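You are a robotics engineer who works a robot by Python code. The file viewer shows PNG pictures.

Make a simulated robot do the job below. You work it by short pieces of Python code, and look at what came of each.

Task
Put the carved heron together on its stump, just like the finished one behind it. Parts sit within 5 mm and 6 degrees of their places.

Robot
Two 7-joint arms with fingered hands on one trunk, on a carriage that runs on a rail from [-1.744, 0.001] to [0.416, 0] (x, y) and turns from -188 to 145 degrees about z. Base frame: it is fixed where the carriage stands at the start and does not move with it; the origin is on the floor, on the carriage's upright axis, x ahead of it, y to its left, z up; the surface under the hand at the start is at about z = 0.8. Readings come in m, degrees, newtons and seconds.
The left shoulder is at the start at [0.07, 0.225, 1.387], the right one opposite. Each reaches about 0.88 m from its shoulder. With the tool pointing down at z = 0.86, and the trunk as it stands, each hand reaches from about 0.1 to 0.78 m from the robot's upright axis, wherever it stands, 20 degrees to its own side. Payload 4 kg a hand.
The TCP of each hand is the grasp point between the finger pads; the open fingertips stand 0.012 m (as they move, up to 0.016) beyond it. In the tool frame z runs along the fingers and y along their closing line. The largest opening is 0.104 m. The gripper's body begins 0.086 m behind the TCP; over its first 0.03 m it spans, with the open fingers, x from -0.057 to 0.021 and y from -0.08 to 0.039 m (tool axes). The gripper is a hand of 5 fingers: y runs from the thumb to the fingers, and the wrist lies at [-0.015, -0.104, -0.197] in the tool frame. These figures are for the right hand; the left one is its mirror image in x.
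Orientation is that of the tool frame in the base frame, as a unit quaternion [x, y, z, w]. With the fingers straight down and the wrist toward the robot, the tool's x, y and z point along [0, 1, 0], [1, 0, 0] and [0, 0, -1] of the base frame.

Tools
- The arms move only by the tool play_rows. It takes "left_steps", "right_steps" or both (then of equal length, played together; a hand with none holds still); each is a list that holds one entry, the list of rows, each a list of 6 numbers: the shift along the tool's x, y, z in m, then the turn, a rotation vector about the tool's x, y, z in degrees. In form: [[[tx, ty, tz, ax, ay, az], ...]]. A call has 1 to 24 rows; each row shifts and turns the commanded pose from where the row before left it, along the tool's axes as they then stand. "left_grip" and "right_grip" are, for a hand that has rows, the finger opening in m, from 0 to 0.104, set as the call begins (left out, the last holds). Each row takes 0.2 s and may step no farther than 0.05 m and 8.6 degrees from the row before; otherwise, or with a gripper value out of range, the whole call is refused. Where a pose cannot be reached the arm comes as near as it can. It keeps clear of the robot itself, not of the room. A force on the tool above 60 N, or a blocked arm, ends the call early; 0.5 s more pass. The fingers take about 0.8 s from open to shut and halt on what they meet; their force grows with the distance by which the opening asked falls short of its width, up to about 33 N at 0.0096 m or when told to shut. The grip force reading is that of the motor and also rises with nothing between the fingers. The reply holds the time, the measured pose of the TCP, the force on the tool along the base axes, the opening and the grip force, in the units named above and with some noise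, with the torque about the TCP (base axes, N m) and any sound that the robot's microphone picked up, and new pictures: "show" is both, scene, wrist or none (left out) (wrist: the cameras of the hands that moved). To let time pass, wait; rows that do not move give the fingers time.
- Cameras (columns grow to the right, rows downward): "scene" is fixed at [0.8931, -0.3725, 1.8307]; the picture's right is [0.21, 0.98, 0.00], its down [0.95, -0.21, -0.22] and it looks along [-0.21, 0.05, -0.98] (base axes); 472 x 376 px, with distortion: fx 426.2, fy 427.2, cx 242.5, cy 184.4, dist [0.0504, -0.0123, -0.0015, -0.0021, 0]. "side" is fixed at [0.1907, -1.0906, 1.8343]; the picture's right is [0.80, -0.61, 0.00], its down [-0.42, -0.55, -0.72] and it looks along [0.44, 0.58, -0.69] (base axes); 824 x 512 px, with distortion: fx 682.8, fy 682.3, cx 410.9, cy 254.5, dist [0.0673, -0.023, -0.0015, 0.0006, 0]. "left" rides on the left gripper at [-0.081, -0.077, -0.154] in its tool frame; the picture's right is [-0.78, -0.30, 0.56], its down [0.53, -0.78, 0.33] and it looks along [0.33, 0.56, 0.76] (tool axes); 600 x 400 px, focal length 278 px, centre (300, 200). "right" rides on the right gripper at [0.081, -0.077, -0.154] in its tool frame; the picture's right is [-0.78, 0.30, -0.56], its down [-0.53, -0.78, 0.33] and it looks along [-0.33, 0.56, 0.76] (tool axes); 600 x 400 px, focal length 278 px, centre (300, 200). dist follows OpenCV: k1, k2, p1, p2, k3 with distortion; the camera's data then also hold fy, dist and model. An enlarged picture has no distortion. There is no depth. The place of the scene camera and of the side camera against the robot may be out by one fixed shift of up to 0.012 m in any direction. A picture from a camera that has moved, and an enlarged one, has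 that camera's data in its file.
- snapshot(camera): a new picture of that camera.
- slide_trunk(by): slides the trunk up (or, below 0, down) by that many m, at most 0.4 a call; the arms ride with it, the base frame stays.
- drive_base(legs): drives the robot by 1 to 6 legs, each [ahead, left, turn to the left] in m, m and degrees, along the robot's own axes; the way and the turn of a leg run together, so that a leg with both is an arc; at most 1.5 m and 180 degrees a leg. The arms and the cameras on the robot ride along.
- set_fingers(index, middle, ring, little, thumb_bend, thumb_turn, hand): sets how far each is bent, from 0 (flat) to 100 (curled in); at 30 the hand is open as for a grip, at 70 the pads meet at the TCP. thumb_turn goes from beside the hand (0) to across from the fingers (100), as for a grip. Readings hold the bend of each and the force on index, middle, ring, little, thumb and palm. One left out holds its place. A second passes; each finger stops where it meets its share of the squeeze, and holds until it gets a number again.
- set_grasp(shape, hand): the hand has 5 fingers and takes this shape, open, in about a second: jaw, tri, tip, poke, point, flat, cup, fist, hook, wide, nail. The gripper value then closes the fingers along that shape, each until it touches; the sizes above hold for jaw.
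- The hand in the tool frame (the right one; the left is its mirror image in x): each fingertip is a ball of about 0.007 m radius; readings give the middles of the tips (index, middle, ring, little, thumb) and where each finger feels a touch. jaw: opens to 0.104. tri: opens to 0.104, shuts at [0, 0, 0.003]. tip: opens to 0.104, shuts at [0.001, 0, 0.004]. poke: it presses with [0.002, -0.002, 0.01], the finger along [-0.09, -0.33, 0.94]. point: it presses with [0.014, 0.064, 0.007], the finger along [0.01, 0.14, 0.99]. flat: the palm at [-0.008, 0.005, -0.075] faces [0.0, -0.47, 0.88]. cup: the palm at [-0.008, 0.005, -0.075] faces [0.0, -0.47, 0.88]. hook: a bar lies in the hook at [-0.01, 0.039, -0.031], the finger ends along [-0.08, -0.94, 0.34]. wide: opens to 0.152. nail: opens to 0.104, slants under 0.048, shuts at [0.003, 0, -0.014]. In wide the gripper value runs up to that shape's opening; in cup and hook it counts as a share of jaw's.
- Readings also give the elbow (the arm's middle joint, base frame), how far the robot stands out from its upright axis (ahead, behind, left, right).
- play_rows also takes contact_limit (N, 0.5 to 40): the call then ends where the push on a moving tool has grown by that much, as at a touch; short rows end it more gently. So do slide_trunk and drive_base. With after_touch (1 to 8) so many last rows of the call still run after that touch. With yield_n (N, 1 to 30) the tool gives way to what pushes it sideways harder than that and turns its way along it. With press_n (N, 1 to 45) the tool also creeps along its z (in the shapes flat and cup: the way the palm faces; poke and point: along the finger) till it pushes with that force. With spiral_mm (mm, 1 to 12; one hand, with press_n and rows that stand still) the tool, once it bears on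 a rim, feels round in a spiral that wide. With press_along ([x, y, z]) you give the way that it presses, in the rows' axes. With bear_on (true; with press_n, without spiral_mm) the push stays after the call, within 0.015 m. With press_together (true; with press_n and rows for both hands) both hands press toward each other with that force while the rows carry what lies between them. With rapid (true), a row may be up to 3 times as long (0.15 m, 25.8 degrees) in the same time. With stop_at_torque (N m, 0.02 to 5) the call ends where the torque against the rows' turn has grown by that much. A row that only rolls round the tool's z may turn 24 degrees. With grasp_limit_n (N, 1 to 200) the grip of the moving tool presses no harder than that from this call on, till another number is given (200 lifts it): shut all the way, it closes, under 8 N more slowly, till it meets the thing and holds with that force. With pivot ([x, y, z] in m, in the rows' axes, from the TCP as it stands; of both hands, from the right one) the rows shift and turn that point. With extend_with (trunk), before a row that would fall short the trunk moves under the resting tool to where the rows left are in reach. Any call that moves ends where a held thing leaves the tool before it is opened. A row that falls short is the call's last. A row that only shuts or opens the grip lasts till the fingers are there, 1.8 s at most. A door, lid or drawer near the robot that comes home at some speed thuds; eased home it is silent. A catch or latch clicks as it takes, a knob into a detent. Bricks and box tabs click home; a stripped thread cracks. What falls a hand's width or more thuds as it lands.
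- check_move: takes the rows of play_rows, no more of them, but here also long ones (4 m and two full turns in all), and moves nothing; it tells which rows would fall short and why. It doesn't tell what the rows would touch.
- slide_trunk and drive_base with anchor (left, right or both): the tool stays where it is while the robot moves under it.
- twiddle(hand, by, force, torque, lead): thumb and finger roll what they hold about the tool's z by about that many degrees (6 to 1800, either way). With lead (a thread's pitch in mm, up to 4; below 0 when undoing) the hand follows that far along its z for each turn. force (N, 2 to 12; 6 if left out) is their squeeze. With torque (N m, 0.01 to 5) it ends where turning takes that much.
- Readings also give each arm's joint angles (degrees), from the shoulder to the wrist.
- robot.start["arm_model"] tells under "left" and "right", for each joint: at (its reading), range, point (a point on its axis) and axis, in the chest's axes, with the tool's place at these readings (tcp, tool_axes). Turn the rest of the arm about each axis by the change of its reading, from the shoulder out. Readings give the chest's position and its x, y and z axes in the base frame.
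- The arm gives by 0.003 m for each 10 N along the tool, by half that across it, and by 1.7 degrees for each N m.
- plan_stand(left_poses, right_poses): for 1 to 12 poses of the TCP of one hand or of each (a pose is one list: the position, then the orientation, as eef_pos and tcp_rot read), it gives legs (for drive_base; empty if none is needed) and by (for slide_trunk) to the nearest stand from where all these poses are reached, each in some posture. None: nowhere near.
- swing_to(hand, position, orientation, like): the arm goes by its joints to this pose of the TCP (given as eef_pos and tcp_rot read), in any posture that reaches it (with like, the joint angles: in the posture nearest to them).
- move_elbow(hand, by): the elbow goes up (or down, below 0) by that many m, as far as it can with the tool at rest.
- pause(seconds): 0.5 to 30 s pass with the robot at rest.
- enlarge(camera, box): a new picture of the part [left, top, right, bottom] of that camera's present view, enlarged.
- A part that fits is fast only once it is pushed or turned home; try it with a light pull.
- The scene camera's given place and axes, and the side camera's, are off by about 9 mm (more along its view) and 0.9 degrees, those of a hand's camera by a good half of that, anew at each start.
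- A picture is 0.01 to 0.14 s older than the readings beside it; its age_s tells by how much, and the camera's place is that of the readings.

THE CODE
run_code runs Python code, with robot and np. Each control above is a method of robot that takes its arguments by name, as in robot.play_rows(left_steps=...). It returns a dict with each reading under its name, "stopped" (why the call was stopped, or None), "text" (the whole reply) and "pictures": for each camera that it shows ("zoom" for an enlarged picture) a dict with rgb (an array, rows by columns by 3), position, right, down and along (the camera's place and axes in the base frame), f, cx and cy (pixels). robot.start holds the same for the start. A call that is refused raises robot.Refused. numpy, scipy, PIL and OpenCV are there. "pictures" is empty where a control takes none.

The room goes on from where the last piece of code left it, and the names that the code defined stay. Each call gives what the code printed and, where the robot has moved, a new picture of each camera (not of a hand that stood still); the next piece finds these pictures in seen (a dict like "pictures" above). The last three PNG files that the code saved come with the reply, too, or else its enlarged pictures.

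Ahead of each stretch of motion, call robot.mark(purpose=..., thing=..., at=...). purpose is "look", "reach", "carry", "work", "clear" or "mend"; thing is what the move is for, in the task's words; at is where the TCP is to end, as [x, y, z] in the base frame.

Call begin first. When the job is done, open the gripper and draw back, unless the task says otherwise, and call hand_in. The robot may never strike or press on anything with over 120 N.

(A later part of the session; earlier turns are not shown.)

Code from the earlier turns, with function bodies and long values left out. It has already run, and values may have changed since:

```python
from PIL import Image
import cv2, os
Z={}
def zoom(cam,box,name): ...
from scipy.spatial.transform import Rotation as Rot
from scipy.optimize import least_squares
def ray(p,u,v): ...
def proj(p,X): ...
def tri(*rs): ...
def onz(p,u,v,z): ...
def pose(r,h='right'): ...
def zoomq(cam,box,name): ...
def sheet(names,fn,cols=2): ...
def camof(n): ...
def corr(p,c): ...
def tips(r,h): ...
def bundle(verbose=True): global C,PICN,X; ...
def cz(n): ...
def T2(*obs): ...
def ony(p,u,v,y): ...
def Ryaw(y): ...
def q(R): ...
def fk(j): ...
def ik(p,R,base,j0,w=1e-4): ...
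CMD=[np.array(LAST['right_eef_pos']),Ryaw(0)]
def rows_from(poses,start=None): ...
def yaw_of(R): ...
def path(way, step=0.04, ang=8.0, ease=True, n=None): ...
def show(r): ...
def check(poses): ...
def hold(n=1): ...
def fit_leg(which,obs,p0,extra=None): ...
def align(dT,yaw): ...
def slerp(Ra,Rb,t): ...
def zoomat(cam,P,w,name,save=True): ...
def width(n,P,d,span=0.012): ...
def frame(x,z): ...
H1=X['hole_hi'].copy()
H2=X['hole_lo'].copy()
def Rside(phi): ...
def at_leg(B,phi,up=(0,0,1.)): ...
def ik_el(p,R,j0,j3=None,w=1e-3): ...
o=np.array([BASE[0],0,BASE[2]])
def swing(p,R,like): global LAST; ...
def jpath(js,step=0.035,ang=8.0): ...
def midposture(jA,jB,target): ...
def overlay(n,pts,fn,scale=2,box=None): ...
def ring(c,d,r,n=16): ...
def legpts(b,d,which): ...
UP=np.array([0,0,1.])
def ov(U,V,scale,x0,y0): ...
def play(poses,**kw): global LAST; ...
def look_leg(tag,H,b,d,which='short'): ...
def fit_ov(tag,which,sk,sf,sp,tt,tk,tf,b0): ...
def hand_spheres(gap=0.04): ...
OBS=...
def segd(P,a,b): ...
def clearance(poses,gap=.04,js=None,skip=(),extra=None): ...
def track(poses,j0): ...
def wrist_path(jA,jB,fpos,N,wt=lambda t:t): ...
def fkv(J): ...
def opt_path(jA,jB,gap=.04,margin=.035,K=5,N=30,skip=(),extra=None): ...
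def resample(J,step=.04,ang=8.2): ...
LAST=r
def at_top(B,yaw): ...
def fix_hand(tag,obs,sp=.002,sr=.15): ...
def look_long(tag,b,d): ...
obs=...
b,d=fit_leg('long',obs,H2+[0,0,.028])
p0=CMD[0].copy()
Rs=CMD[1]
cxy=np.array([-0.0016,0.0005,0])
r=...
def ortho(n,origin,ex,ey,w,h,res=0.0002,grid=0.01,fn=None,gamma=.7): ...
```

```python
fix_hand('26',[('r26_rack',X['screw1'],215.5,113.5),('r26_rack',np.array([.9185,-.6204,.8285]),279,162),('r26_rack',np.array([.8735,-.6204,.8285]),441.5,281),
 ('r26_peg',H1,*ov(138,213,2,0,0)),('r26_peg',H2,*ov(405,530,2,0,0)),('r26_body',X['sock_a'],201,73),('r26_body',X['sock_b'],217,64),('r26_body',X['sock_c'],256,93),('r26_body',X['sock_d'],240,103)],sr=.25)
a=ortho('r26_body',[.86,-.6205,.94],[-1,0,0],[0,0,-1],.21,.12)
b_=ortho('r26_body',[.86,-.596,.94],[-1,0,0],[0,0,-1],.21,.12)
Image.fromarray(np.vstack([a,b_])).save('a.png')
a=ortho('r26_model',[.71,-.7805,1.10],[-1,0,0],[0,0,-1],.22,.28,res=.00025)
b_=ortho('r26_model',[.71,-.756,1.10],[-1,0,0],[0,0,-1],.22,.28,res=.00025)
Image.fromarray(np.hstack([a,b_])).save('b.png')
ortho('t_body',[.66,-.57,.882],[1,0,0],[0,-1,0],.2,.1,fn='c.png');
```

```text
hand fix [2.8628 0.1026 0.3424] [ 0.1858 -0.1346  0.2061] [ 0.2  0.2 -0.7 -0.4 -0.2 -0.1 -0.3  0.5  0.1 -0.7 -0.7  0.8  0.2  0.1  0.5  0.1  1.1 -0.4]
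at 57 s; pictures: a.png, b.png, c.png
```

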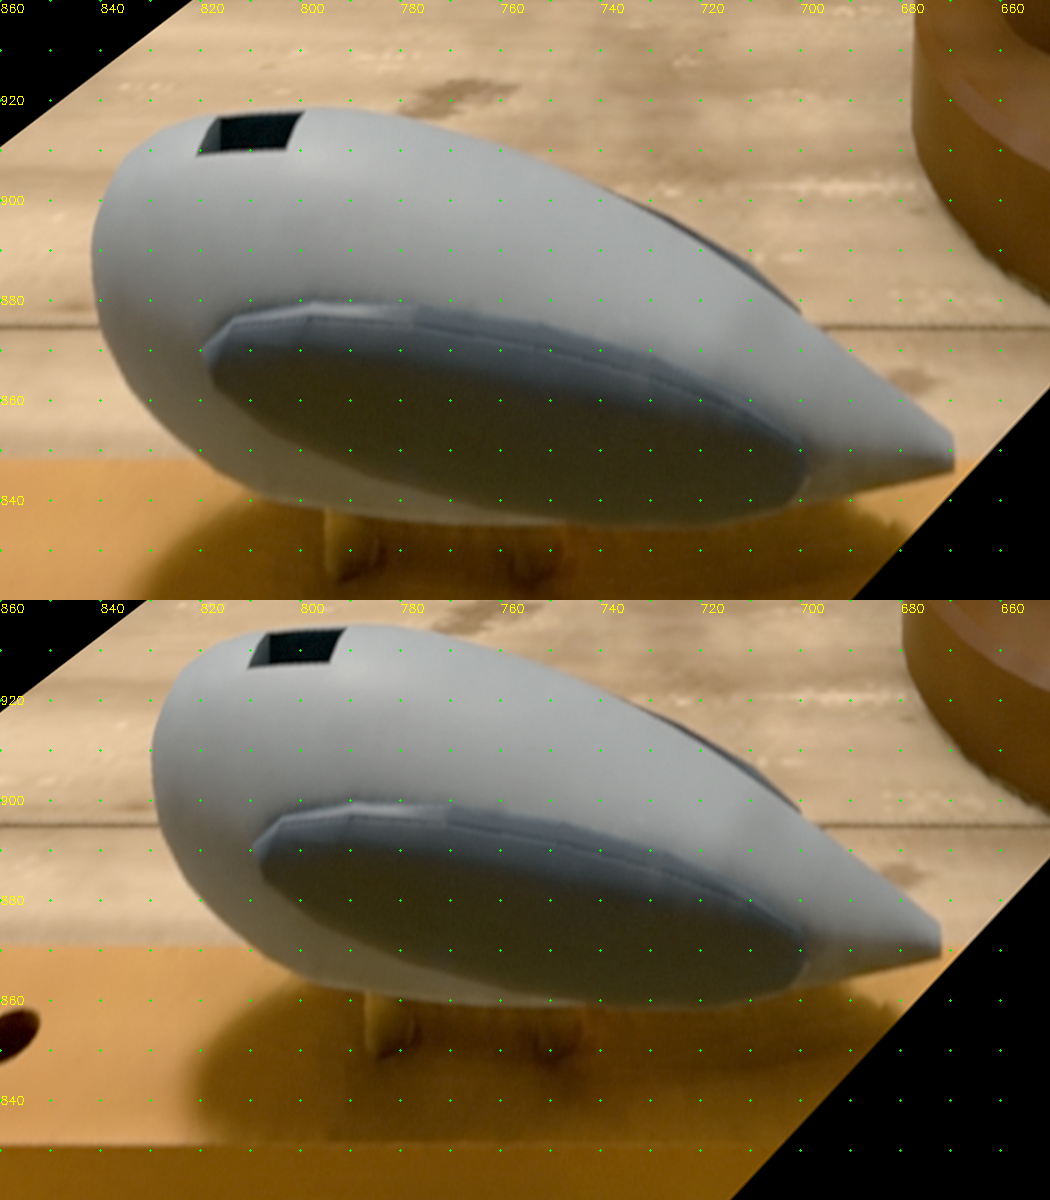

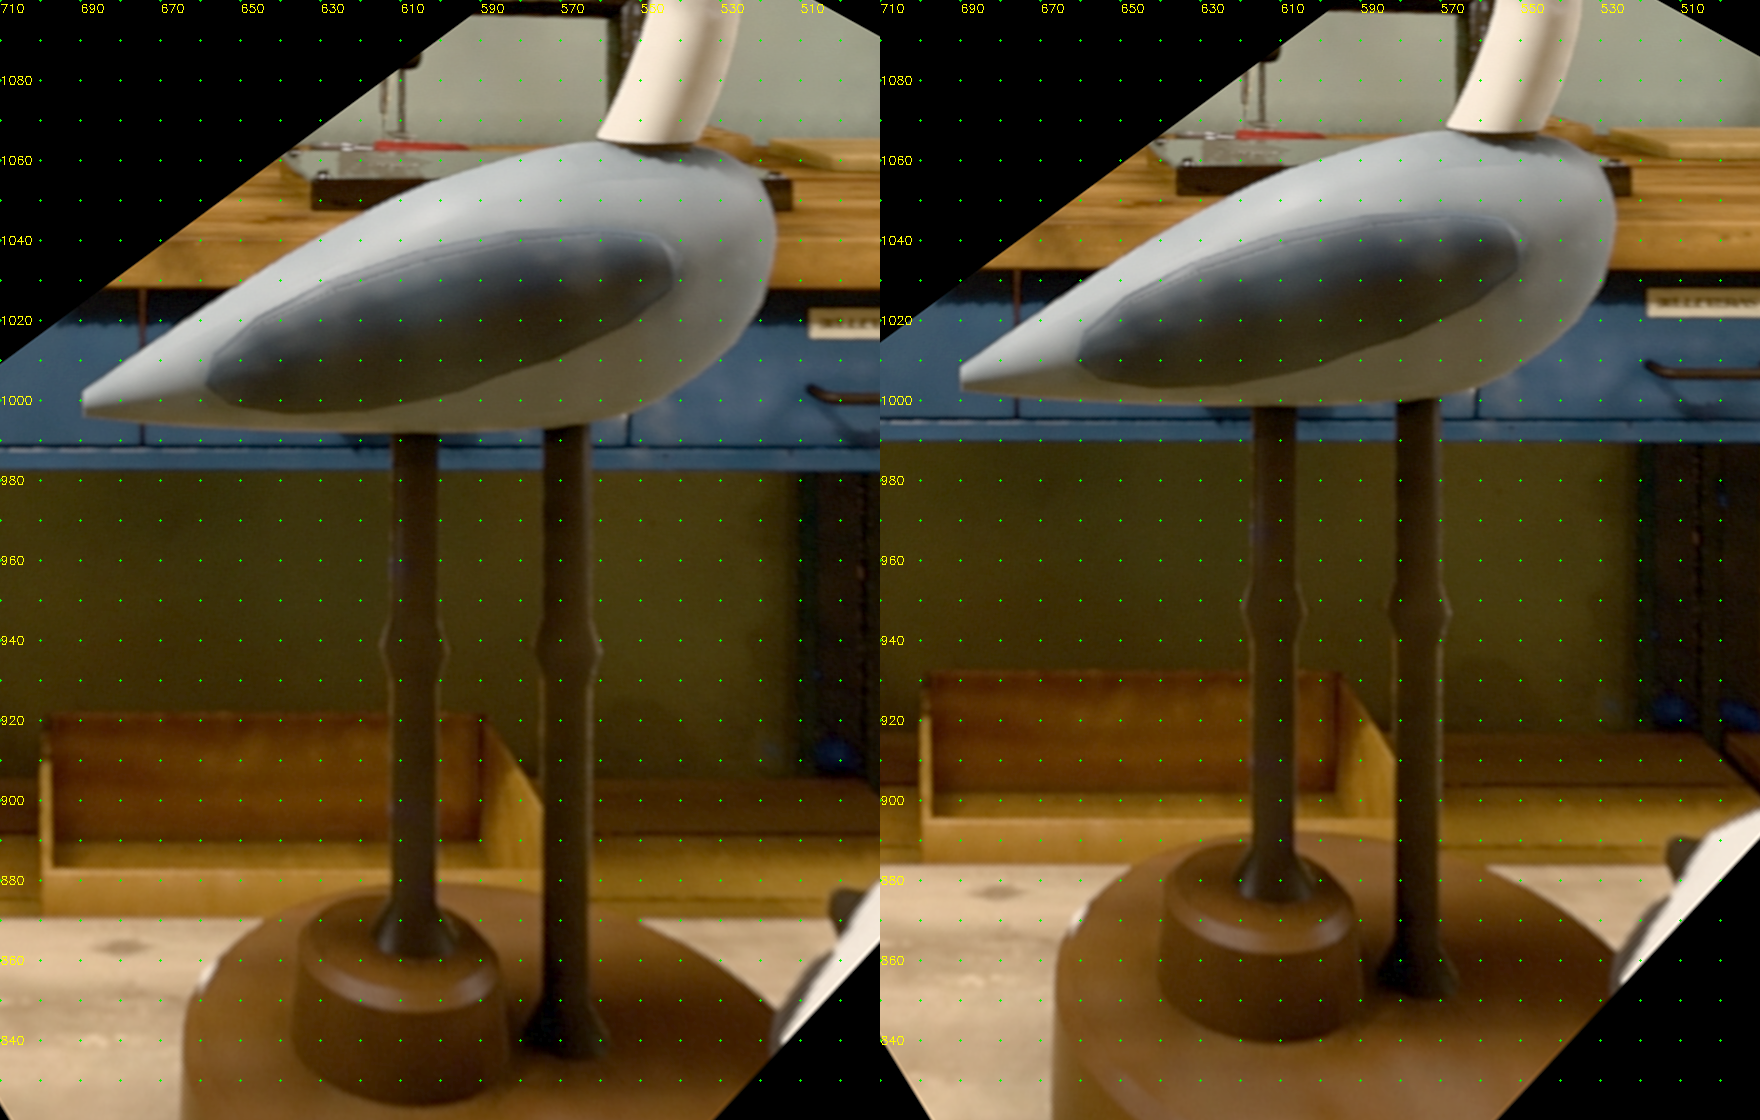

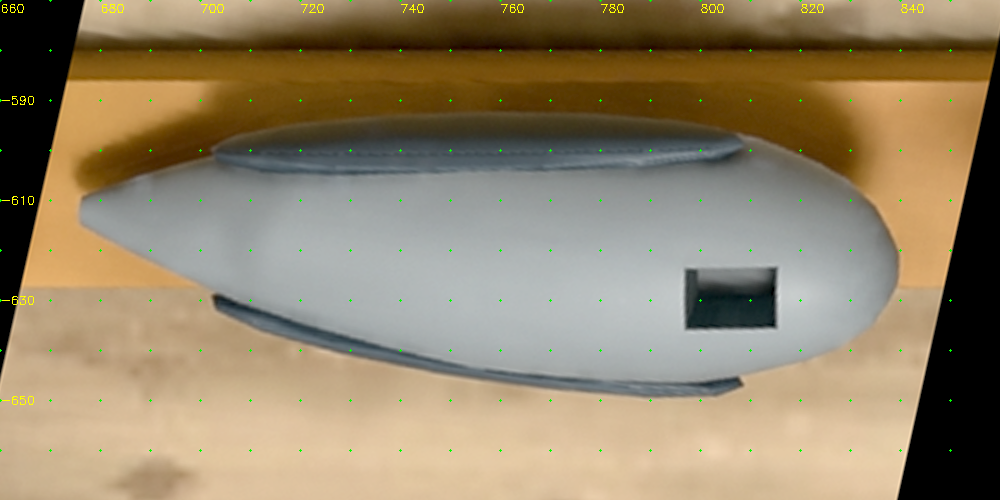

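```python
OBS['long']=([H2[0],H2[1],.842],[H2[0],H2[1],1.01],.008)
RB=Ryaw(-90); gb=np.array([0.773,-0.6205,0.883])
p0,Rs=CMD[0].copy(),CMD[1].copy()
up=[(p0+[0,0,z],Rs) for z in [0.008,0.024,0.046,0.07]]
sv=[CMD[0],CMD[1]]; CMD[0]=up[-1][0]
pp=path([([0.665,-0.465,1.062],slerp(Rs,RB,.3)),([0.745,-0.585,1.02],RB),(gb+[0,0,0.06],RB)],step=0.035)
CMD[0],CMD[1]=sv
allp=up+pp+[(gb,RB)]
jj=track(allp,LAST['right_joint angles']); clearance(up,gap=.034,js=jj[:4]); clearance(pp+[(gb,RB)],gap=.085,js=jj[4:])
for j3 in [-15,5,25]:
    j=ik_el(gb,RB,jj[-1],j3)[0]; print(j.round()); clearance([(gb,RB)],gap=.085,js=[j])
print(robot.check_move(right_steps=[rows_from(allp)])['text'])
```

```text
{'short': (0.016, 0, 0), 'long': (0.007, 0, 1)}
{'short': (0.03, 2, 2), 'body': (0.005, 9, 11), 'long': (0.033, 0, 2)}
[  1.  48. -15.  71.  12. -69. 100.]
{'body': (0.005, 0, 11)}
[ -1.  36.   5.  71.  -2. -71.  86.]
{'short': (0.055, 0, 26), 'body': (0.005, 0, 11)}
[  4.  21.  25.  71. -17. -68.  69.]
{'short': (0.037, 0, 26), 'body': (0.005, 0, 11), 'long': (0.037, 0, 25)}
every row is in reach
right fingertips at the last pose, as now bent (base frame): [[0.78, -0.627, 0.879], [0.763, -0.625, 0.881], [0.749, -0.613, 0.946], [0.738, -0.612, 0.952], [0.773, -0.607, 0.882]]
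at 57 s; pictures: scene, side
```

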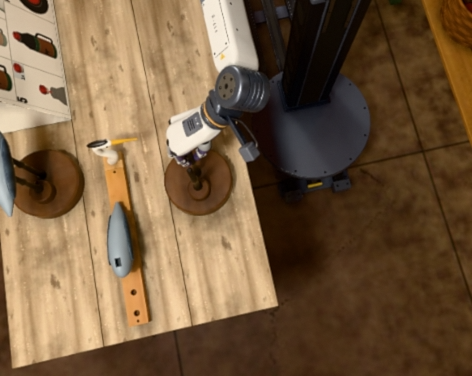

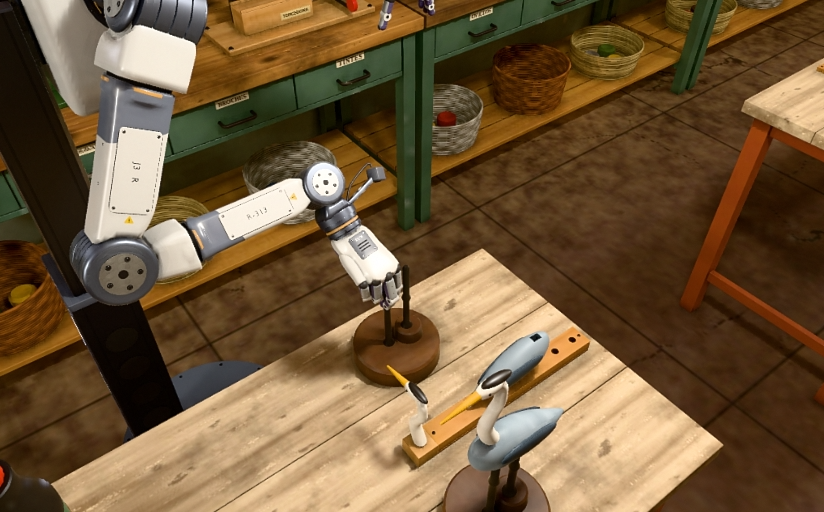

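```python
pT=np.array([0.6746,-0.4304,0.9512]); RT=Rside(-22)
for nm,u,v,xt in [('ring PIP',224,108,-.019),('ring DIP',287,86,-.019),('index PIP',185,83,.019),('index DIP',195,150,.017),('thumb IP',303,152,.008),('middle PIP',158,98,-.002)]:
    print(nm,RT.T@(onz(cz('t_leg10'),u,v,pT[2]+xt)-pT))
```

```text
ring PIP [-0.019   0.0188 -0.039 ]
ring DIP [-0.019  -0.0047 -0.0523]
index PIP [ 0.019   0.0287 -0.0368]
index DIP [ 0.017   0.02   -0.0115]
thumb IP [ 0.008  -0.0202 -0.0197]
middle PIP [-0.002   0.0424 -0.0345]
at 57 s; pictures: none, as the robot has not moved
```

```python
robot.mark(purpose='clear',thing='long leg of the heron',at=up[-1][0].tolist())
r=play(hold(1),right_grip=0.034); print(r['right_fingertips'])
assert max(r['right_finger forces'])<1
r=play(up)
assert not r['stopped']
robot.mark(purpose='reach',thing='body of the heron',at=gb.tolist())
r=play(pp,right_grip=0.082); print(r['right_fingertips'],CMD[0]-pose(r)[0])
zoomat('right',np.array([.775,-.62,.89]),240,'r27_body'); zoomat('side',H2+[0.02,0,.1],200,'s_st27'); zoomat('scene',H2+[0.02,0,.1],78,'t_st27')
```

```text
t 58.8 stop None | pos [ 0.6411 -0.4264  0.9588] yaw -84.9 z-axis [ 0.09   -0.0878 -0.9921] | F [0.6, 0.0, 0.0] T [0.01, 0.01, 0.01]
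   gap 0.0329 ff [0.0, 0.0, 0.0, 0.0, 0.0, 0.0] j [-34.0, 12.4, 8.8, 124.1, -26.9, -83.6, 88.2] elbow [0.2769, -0.3016, 1.1571]
    ["right joints allow a turn about the tool's z of: [70.0, -90.0]"]
[[0.008, 0.0243, 0.0038], [-0.0084, 0.0241, 0.0042], [-0.0247, -0.006, -0.0574], [-0.0354, -0.0091, -0.0629], [-0.0003, -0.025, 0.003]]
t 60.1 stop None | pos [ 0.637  -0.4279  1.0311] yaw -85.1 z-axis [ 0.0899 -0.0879 -0.9921] | F [0.4, 0.5, 0.7] T [0.01, -0.03, -0.01]
   gap 0.0329 ff [0.0, 0.0, 0.1, 0.1, 0.1, 0.0] j [-33.7, 13.8, 12.5, 135.9, -23.3, -94.0, 81.2] elbow [0.2774, -0.308, 1.1582]
    ["right joints allow a turn about the tool's z of: [50.0, -300.0]"]
t 62.4 stop None | pos [ 0.7727 -0.6217  0.9464] yaw -89.9 z-axis [ 0.002  0.    -1.   ] | F [-0.2, -0.2, -0.1] T [0.02, 0.0, -0.03]
   gap 0.0835 ff [0.0, 0.1, 0.1, 0.0, 0.1, 0.1] j [-0.7, 28.6, 20.0, 83.1, -7.7, -79.7, 71.5] elbow [0.4623, -0.3941, 1.1463]
    ["right joints allow a turn about the tool's z of: [100.0, -80.0]"]
[[0.0083, 0.0475, 0.0038], [-0.0087, 0.0476, 0.0046], [-0.0244, -0.0065, -0.0547], [-0.0358, -0.009, -0.0621], [-0.0009, -0.0493, 0.0031]] [ 0.0003  0.0012 -0.0034]
r27_body 694.8 407.5 30.0 (400, 600, 3)
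s_st27 2814.3 469.0 72.2 (511, 824, 3)
t_st27 2587.6 535.5 275.2 (376, 472, 3)
at 62 s; pictures: scene, right, side, r27_body.png, s_st27.png, t_st27.png
```

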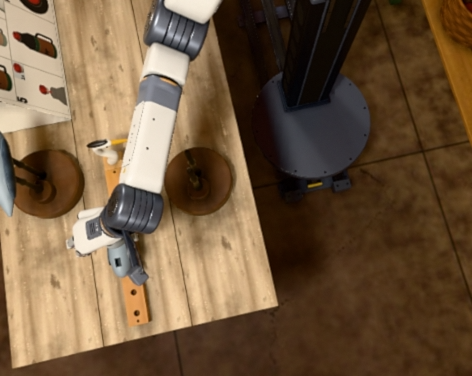

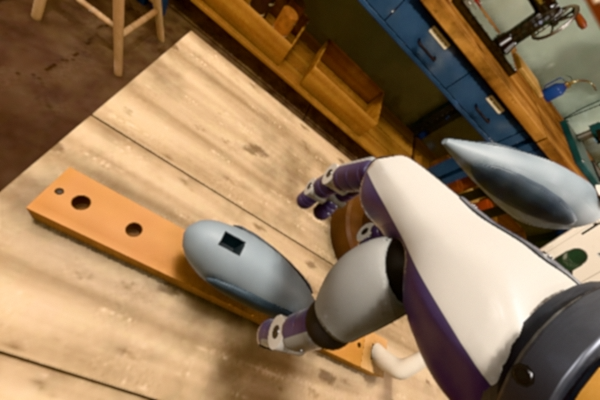

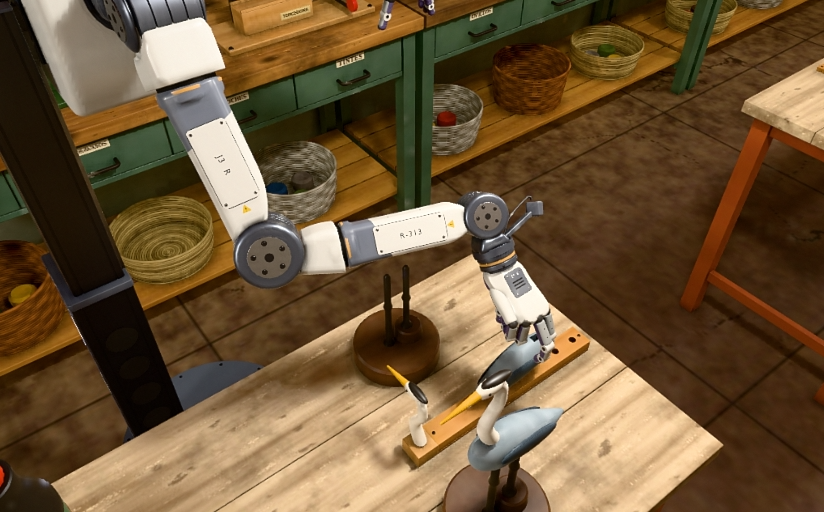

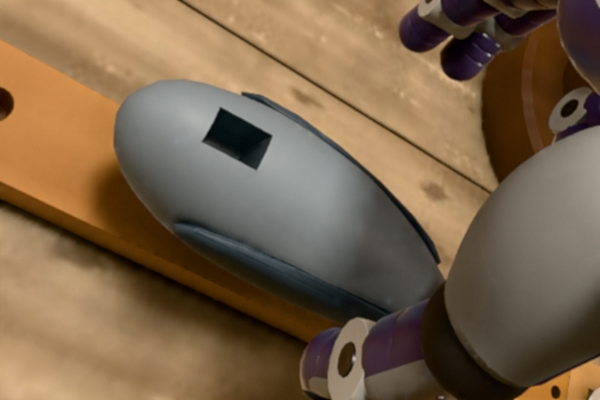

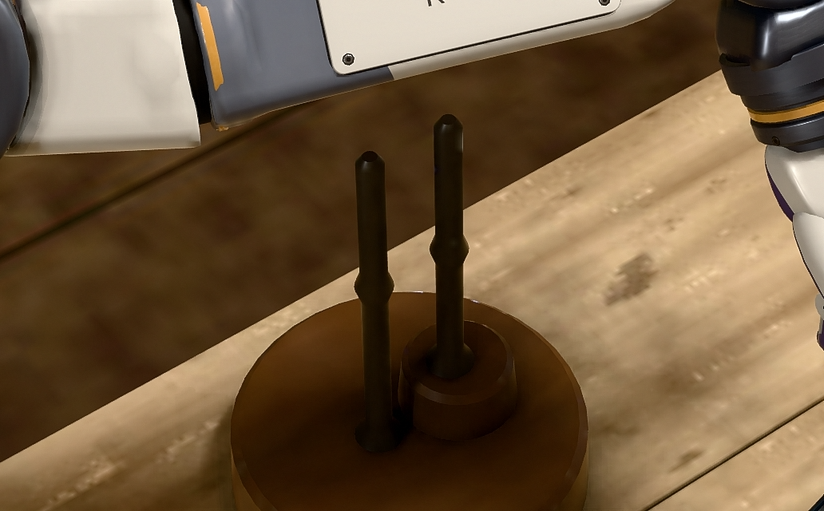

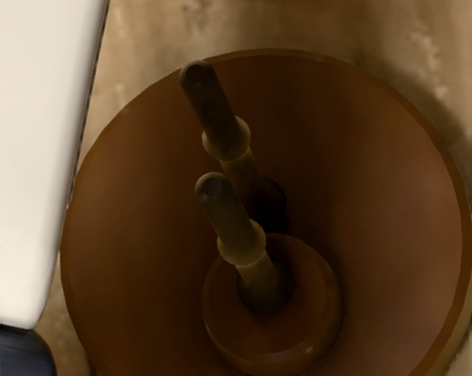

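```python
LT=T2(('s_st27',370,156),('t_st27',196,73)); ST=T2(('s_st27',448,119),('t_st27',210,185)); print(LT,ST)
LT,ST=LT[0],ST[0]; print(np.linalg.norm(LT-ST),np.degrees(np.arctan2(*(LT-ST)[[1,0]])))
c=cz('r27_body'); pm,Rm=pose(LAST)
for k,uv in zip('abcd',[(202,141),(221,107),(272,136),(256,170)]):
    print(k,X['sock_'+k],onz(c,*uv,X['sock_'+k][2])-X['sock_'+k])
zoomq('right',[20,160,170,260],'r27_rack'); Image.fromarray(Z['r27_rack']['rgb']).save('a.png')
print(proj(cz('r27_rack'),np.array([X['screw1'],[.9185,-.6204,.8285],[.8735,-.6204,.8285]])))
```

```text
(array([ 0.6393, -0.4302,  1.0155]), [0.3, 0.3]) (array([ 0.6765, -0.4327,  1.016 ]), [0.1, 0.1])
0.037369218830858815 176.1768237698912
a [ 0.8183 -0.6149  0.9132] [-0.0003  0.002   0.    ]
b [ 0.8181 -0.6265  0.9134] [-0.0002  0.0021  0.    ]
c [ 0.8003 -0.6263  0.9144] [0.0003 0.0022 0.    ]
d [ 0.8005 -0.6146  0.9144] [0.0001 0.0019 0.    ]
[[159.9802 114.9731]
 [245.5819 160.3181]
 [457.4686 269.7806]]
at 62 s; pictures: a.png
```

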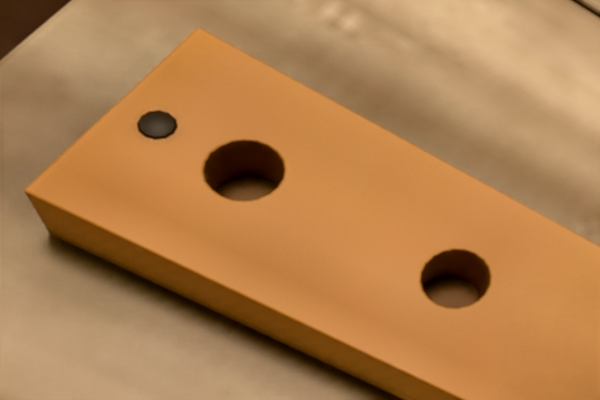

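```python
gb2=gb+[0,0.0025,-0.001]
r=play(path([(gb2+[0,0,0.03],RB),(gb2,RB)],step=0.017)); print(CMD[0]-pose(r)[0])
assert not r['stopped'] and max(r['right_finger forces'])<1
zoomat('right',np.array([.775,-.62,.89]),260,'r28_body')
r=play(hold(1),right_grip=0.043,grasp_limit_n=20)
print(r['right_fingertips'],r.get('right_touch'),r['right_finger_force'],r.get('right_mean force'))
zoomat('right',np.array([.775,-.62,.89]),260,'r29_body'); zoomat('side',np.array([.765,-.62,.89]),137,'s_body29')
```

```text
t 63.6 stop None | pos [ 0.7733 -0.6171  0.8823] yaw -89.9 z-axis [ 0.002 -0.002 -1.   ] | F [-0.5, 0.5, 1.3] T [-0.03, -0.03, -0.01]
   gap 0.0835 ff [0.0, 0.0, 0.1, 0.0, 0.0, 0.0] j [1.2, 26.8, 16.7, 71.7, -10.6, -69.9, 76.1] elbow [0.4702, -0.3857, 1.1396]
    ["right joints allow a turn about the tool's z of: [70.0, -70.0]"]
[-0.0003 -0.0009 -0.0003]
r28_body 641.4 295.4 83.5 (400, 600, 3)
t 65.4 stop None | pos [ 0.7724 -0.6183  0.8821] yaw -90.0 z-axis [ 0.002 -0.002 -1.   ] | F [-0.2, -2.0, -0.1] T [-0.03, 0.01, -0.07]
   gap 0.0429 ff [4.3, 5.1, 0.0, 0.0, 7.7, 0.0] j [1.1, 26.8, 16.8, 71.8, -10.6, -69.9, 76.2] elbow [0.4702, -0.3857, 1.1396]
    ["right joints allow a turn about the tool's z of: [70.0, -70.0]"]
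[[0.0088, 0.029, 0.0042], [-0.0089, 0.029, 0.004], [-0.0246, -0.0065, -0.0611], [-0.0357, -0.0072, -0.0667], [-0.0004, -0.0304, 0.0026]] [[0.0091, 0.0236, 0.0031], [-0.0083, 0.0237, 0.0061], None, None, [0.0002, -0.0254, 0.0038]] 4.2 [0.01, -0.5, 0.07]
r29_body 641.4 295.4 81.2 (400, 600, 3)
s_body29 4106.4 -208.4 -368.7 (511, 824, 3)
at 65 s; pictures: scene, right, side, r28_body.png, r29_body.png, s_body29.png
```

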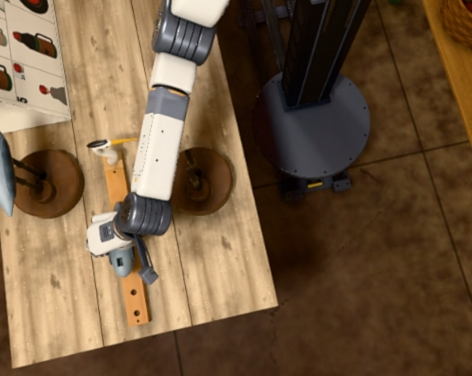

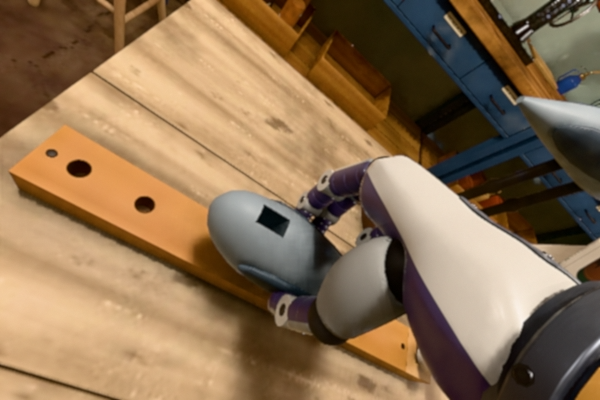

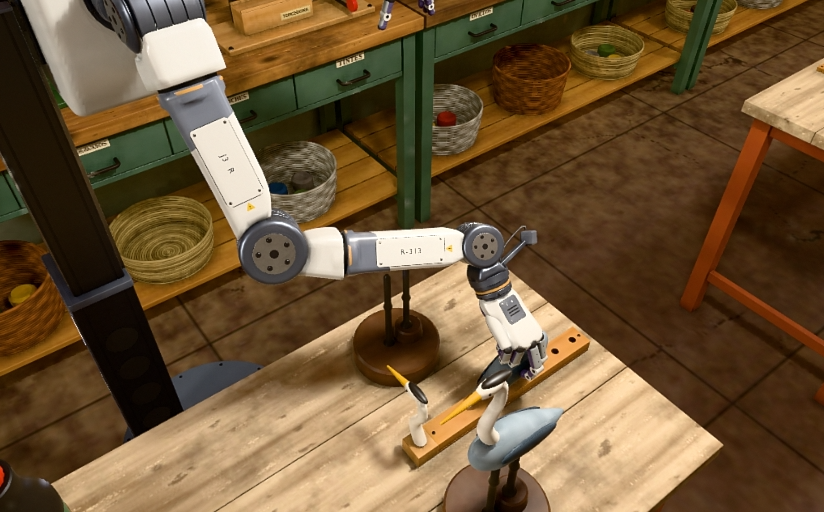

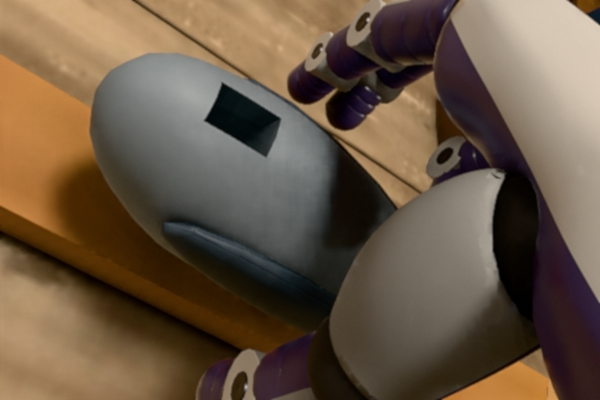

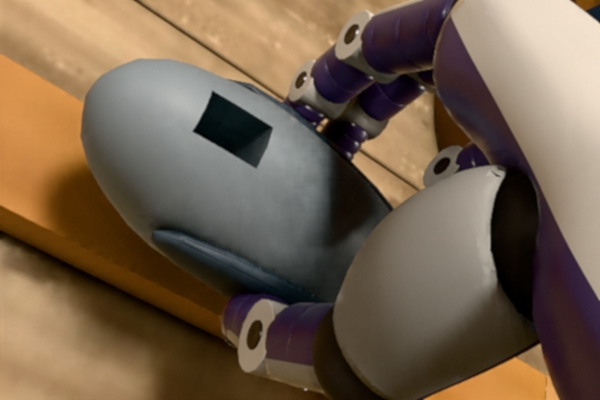

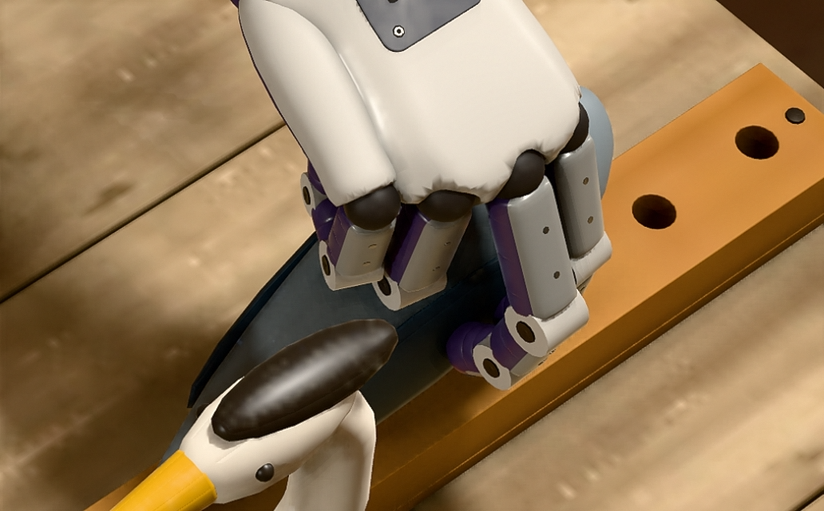

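```python
r=play(hold(1),right_grip=0.037,grasp_limit_n=20)
print(r['right_fingertips'],r.get('right_touch'),r['right_finger_force'],r.get('right_mean force'))
zoomq('right',[190,175,340,275],'r30_body'); zoomq('right',[20,120,170,220],'r30_rack'); zoomq('scene',[80,225,160,289],'t_body30'); zoomq('side',[450,325,587,410],'s_body30')
def big(n,fn,scale=2,box=None): overlay(n,[],fn,scale,box)
big('r30_body','a.png'); big('r30_rack','b.png',1); big('t_body30','c.png',2)
```

```text
t 66.3 stop None | pos [ 0.7725 -0.6184  0.8823] yaw -90.0 z-axis [ 0.002 -0.002 -1.   ] | F [-0.1, -1.3, 2.2] T [-0.05, 0.01, -0.04]
   gap 0.0405 ff [9.2, 9.6, 0.1, 0.0, 17.2, 0.0] j [1.1, 26.9, 16.8, 71.8, -10.6, -69.9, 76.2] elbow [0.4702, -0.3857, 1.1396]
    ["right joints allow a turn about the tool's z of: [70.0, -70.0]"]
[[0.0091, 0.0279, 0.0037], [-0.009, 0.0285, 0.0049], [-0.0248, -0.0047, -0.0652], [-0.0368, -0.0055, -0.0702], [-0.0001, -0.029, 0.0026]] [[0.0094, 0.0236, 0.004], [-0.0079, 0.0242, 0.0049], None, None, [-0.0003, -0.0249, 0.0036]] 15.6 [-0.42, -1.79, 0.83]
at 66 s; pictures: scene, side, a.png, b.png, c.png
```

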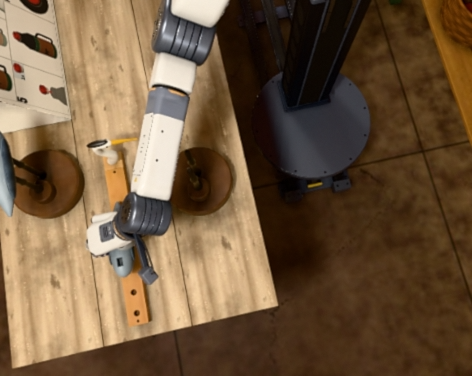

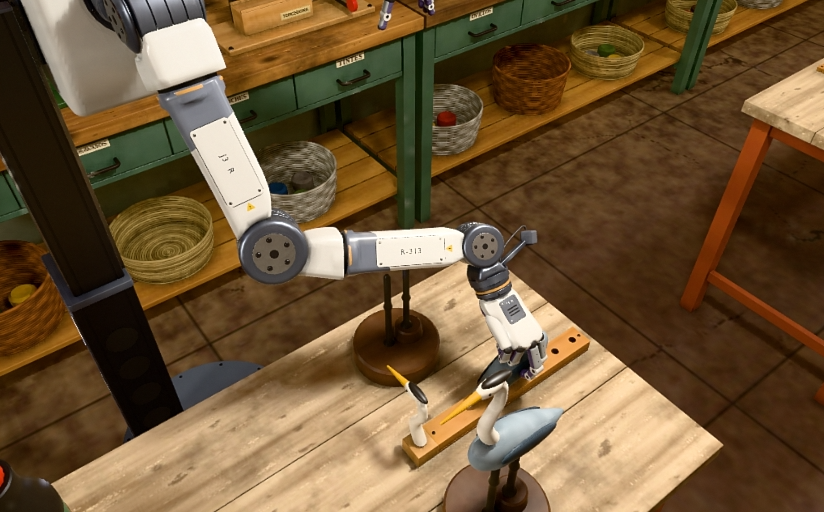

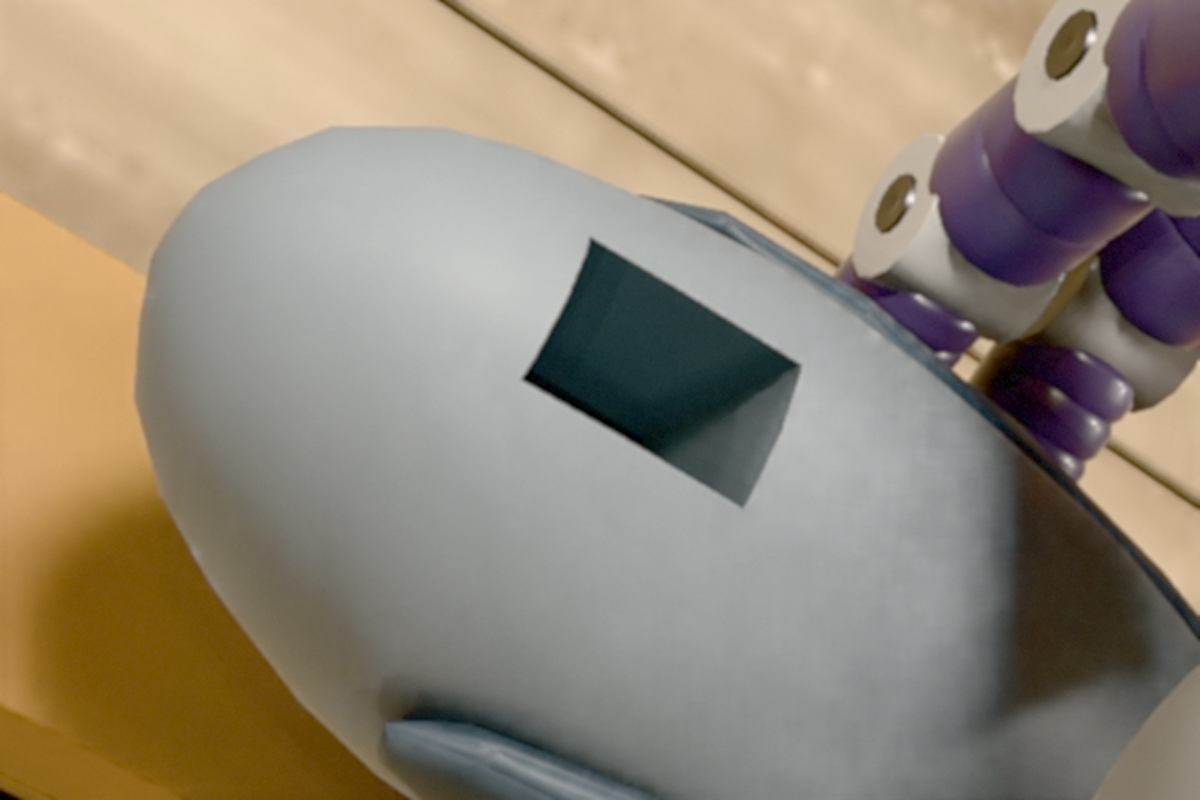

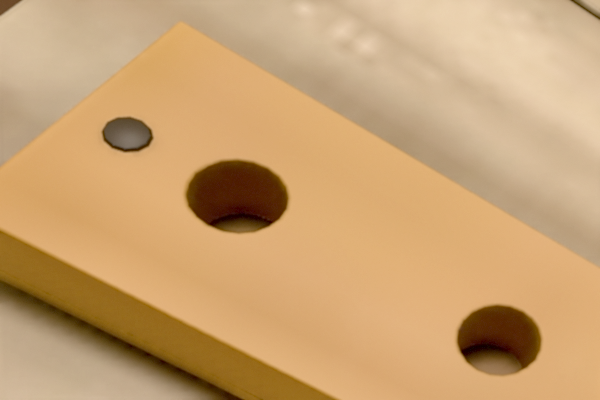

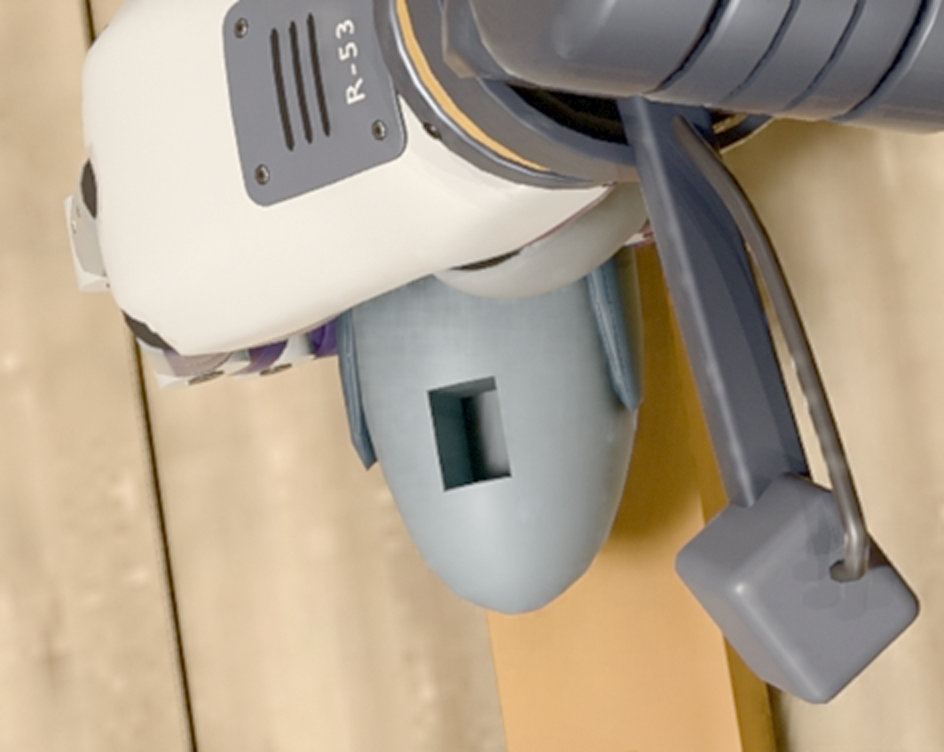

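```python
RH1=np.array([.9185,-.6204,.8285]);RH2=np.array([.8735,-.6204,.8285]); SK={k:X['sock_'+k] for k in 'abcd'}
fix_hand('27',[('r27_rack',X['screw1'],157,124.5),('r27_rack',RH1,244.5,170),('r27_rack',RH2,455.5,278.5)]+[('r27_body',SK[k],*uv) for k,uv in zip('abcd',[(202,141),(221,107),(272,136),(256,170)])],sr=.25)
fix_hand('28',[('r28_body',SK[k],*uv) for k,uv in zip('abcd',[(205,120),(222,83),(281,119),(266,156)])],sr=.2)
fix_hand('24',[('r24_peg',H2,*ov(437,510,2,0,0)),('r24_peg',H1,*ov(190,234,2,0,0)),('r24_body',RH2,38,129)]+[('r24_body',SK[k],*uv) for k,uv in zip('abcd',[(186,70),(201,59),(241,87),(226,99)])],sr=.25)
fix_hand('30',[('r30_rack',X['screw1'],127.5,134),('r30_rack',RH1,237.5,196),('r30_rack',RH2,499.5,340),('r30_rack',X['rack_c1'],183,22)],sr=.2)
WL=T2(('r28_body',163,226),('r27_body',174,226),('t_body',290,279),('r26_body',180,155),('r24_body',166,150),('s_body',428,120)); print('wing L front',WL)
WR=T2(('t_body',191,298),('s_body',537,215),('r27_body',243,95)); print('wing R front',WR)
print('wing L rear',T2(('r26_body',385,360),('r24_body',377,350),('t_body',252,63),('s_body',186,368)))
print('wing R rear',T2(('t_body',193,77),('r27_body',440,262),('r26_body',412,313)))
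print('tail',T2(('t_body',222,18),('r26_body',439,390),('r24_body',429,379)))
big('t_body','a.png',3,[150,200,320,376]); big('r28_body','b.png',3,[80,40,400,280]); big('s_body30','c.png',1)
```

```text
hand fix [ 0.9917 -1.651  -0.7804] [0.0552 0.0048 0.0282] [ 0.8  0.2 -0.7 -0.1 -0.4 -0.1 -0.3 -0.3 -0.3 -0.1  0.9  0.2  0.2  0.2]
hand fix [ 1.3102 -1.3971 -1.5406] [0.0309 0.0463 0.0397] [-0.7 -0.3  0.6 -0.8  0.2  0.1  0.   0.8]
hand fix [ 2.7252 -0.7866  1.7466] [ 0.0572 -0.2166  0.1131] [ 0.7 -0.5 -0.7 -0.2 -1.6 -0.1 -1.1 -0.2  2.  -0.4  1.3  1.1 -0.5  0.2]
hand fix [ 1.4106 -1.0843 -0.019 ] [0.0476 0.0367 0.0273] [ 0.4  0.  -0.3 -0.2  0.2  0.2 -0.3 -0.1]
wing L front (array([ 0.8091, -0.596 ,  0.8905]), [0.6, 0.3, 1.1, 0.1, 0.7, 1.4])
wing R front (array([ 0.8087, -0.6438,  0.8905]), [0.2, 0.0, 0.2])
wing L rear (array([ 0.698 , -0.6056,  0.8597]), [1.2, 0.8, 0.4, 0.1])
wing R rear (array([ 0.7005, -0.6342,  0.8675]), [0.9, 1.0, 0.9])
tail (array([ 0.6696, -0.6193,  0.8511]), [0.1, 0.1, 0.2])
at 66 s; pictures: a.png, b.png, c.png
```

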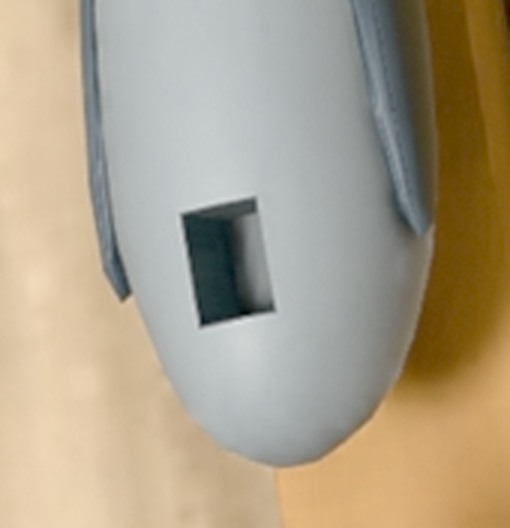

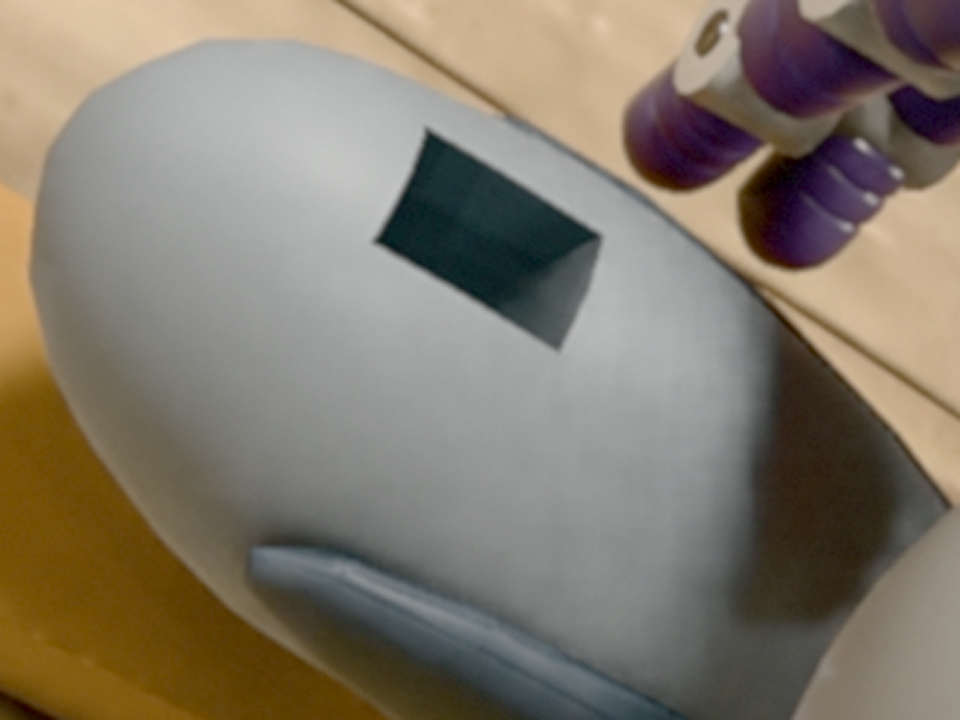

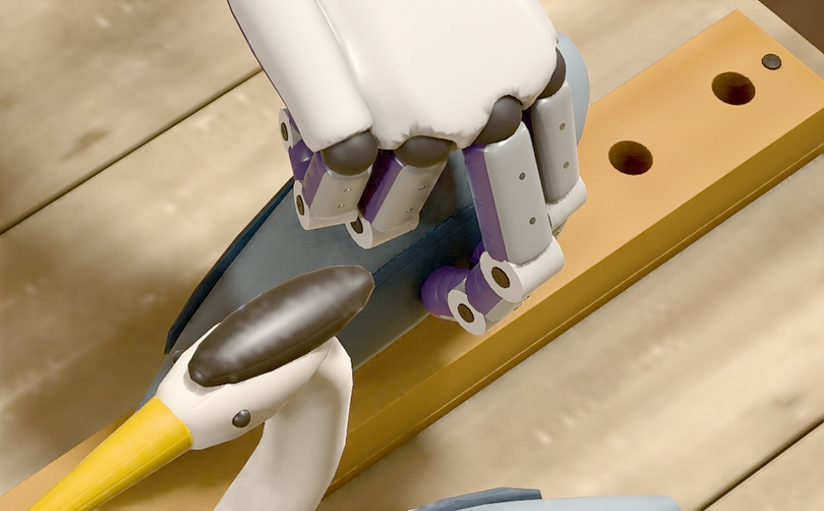

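```python
OB=np.array([0.771,-0.6203,0.842])
BL={k:SK[k]-OB for k in 'abcd'}; BL['wl']=WL[0]-OB; BL['wr']=WR[0]-OB; BL['tail']=np.array([0.6696,-0.6195,0.8511])-OB
def fit_rigid(LM,obs,p0,R0_,prior=None):
    def f(x):
        R=Rot.from_rotvec(x[3:]).as_matrix()@R0_; out=[]
        for n,k,u,v,sg in obs:
            c=cz(n); P=x[:3]+R@LM[k]
            out+=list((proj(c,P)-[u,v])/c['f']*((P-c['position'])@c['along'])/sg)
        if prior: out+=list(prior(x[:3],R))
        return np.array(out)
    s=least_squares(f,np.r_[p0,0,0,0],x_scale=.01); cov=np.linalg.inv(s.jac.T@s.jac)
    print('pos',s.x[:3],'rot vs nominal (deg, base xyz)',np.degrees(s.x[3:]),'\n res',s.fun.round(1),'\n sd',np.sqrt(np.diag(cov))*[1000,1000,1000,57,57,57])
    return s.x[:3],Rot.from_rotvec(s.x[3:]).as_matrix()@R0_
def O(n,sc,x0,y0,sg,**k): return [(n,key,*ov(*uv,sc,x0,y0),sg*(2 if key in('wl','wr','tail') else 1)) for key,uv in k.items()]
obs=O('r30_body',2,0,0,.0002,a=(524,378),b=(592,238),c=(801,366),d=(745,506),wl=(386,730))+O('t_body30',2,0,0,.0003,a=(511,476),b=(444,491),c=(428,391),d=(495,377),wl=(634,409),wr=(369,470))
pb,Rb=fit_rigid(BL,obs,OB,np.eye(3))
print('in tool',CMD[1].T@(pb-CMD[0]),'centre',CMD[1].T@(pb+Rb@[0.002,0,.037]-CMD[0]))
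```

```text
pos [ 0.7731 -0.6218  0.8405] rot vs nominal (deg, base xyz) [-3.678  -1.3265  1.0639] 
 res [ 0.1  0.5  0.7  0.5  0.3  0.7 -0.5  0.7  0.7  0.7 -0.4  1.4  0.   0.9 -0.7  0.4 -1.   0.3  0.   0.7 -0.1  0.4] 
 sd [0.9644 1.0261 0.6721 0.7531 0.7571 0.479 ]
in tool [0.0001 0.0038 0.0415] centre [0.0012 0.0014 0.0045]
at 66 s; pictures: none, as the robot has not moved
```

```python
pT_=CMD[1].T@(pb-CMD[0]); RT_=CMD[1].T@Rb
def Rz(a): return Rot.from_euler('z',a,degrees=True).as_matrix()
def at_body(P,Rbody):
    R=Rbody@RT_.T; return (np.array(P,float)-R@pT_,R)
MID=(LT+ST)/2; AZ=176.6
del OBS['body']
P0b=np.array([pb[0]-0.0005,-0.621,pb[2]])
lift=[at_body(P0b+[0,0,z],slerp(Rb,Rz(.5),t)) for z,t in [(0.002,.5),(0.007,1),(0.016,1),(0.028,1),(0.044,1)]]
sv=[CMD[0],CMD[1]]; CMD[0],CMD[1]=lift[-1]
way=[at_body([0.768,-0.605,0.955],Rz(25)),at_body([0.74,-0.545,1.03],Rz(85)),at_body([0.685,-0.465,1.06],Rz(150)),at_body([MID[0],MID[1],MID[2]+0.018],Rz(AZ))]
pp=path(way,step=0.03,ang=8.0)
CMD[0],CMD[1]=sv
bs=[(np.array([x,0,z]),r_) for x,z,r_ in [(-.1,.009,.005),(-.075,.018,.016),(-.045,.026,.026),(-.015,.034,.034),(.015,.038,.036),(.04,.045,.03)]]
ex=(np.array([pT_+RT_@c_ for c_,_ in bs]),np.array([r_ for _,r_ in bs]))
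jj=track(lift+pp,LAST['right_joint angles']); clearance(pp,gap=.045,js=jj[5:],extra=ex); print(len(pp),jj[-1].round(),fk(jj[-1])[2][3]+o)
fin=at_body([MID[0],MID[1],0.992],Rz(AZ))
print(robot.check_move(right_steps=[rows_from([lift[-1]]+pp[1::2]+[pp[-1],fin])])['text'])
```

```text
{'short': (0.016, 23, 24), 'long': (0.018, 23, 25)}
24 [-41.  56.  34. 112.  95. -85. -87.] [ 0.3401 -0.5127  1.2947]
every row is in reach
right fingertips at the last pose, as now bent (base frame): [[0.65, -0.403, 1.028], [0.668, -0.405, 1.029], [0.68, -0.434, 1.1], [0.692, -0.435, 1.105], [0.655, -0.461, 1.033]]
at 66 s; pictures: scene, side
```

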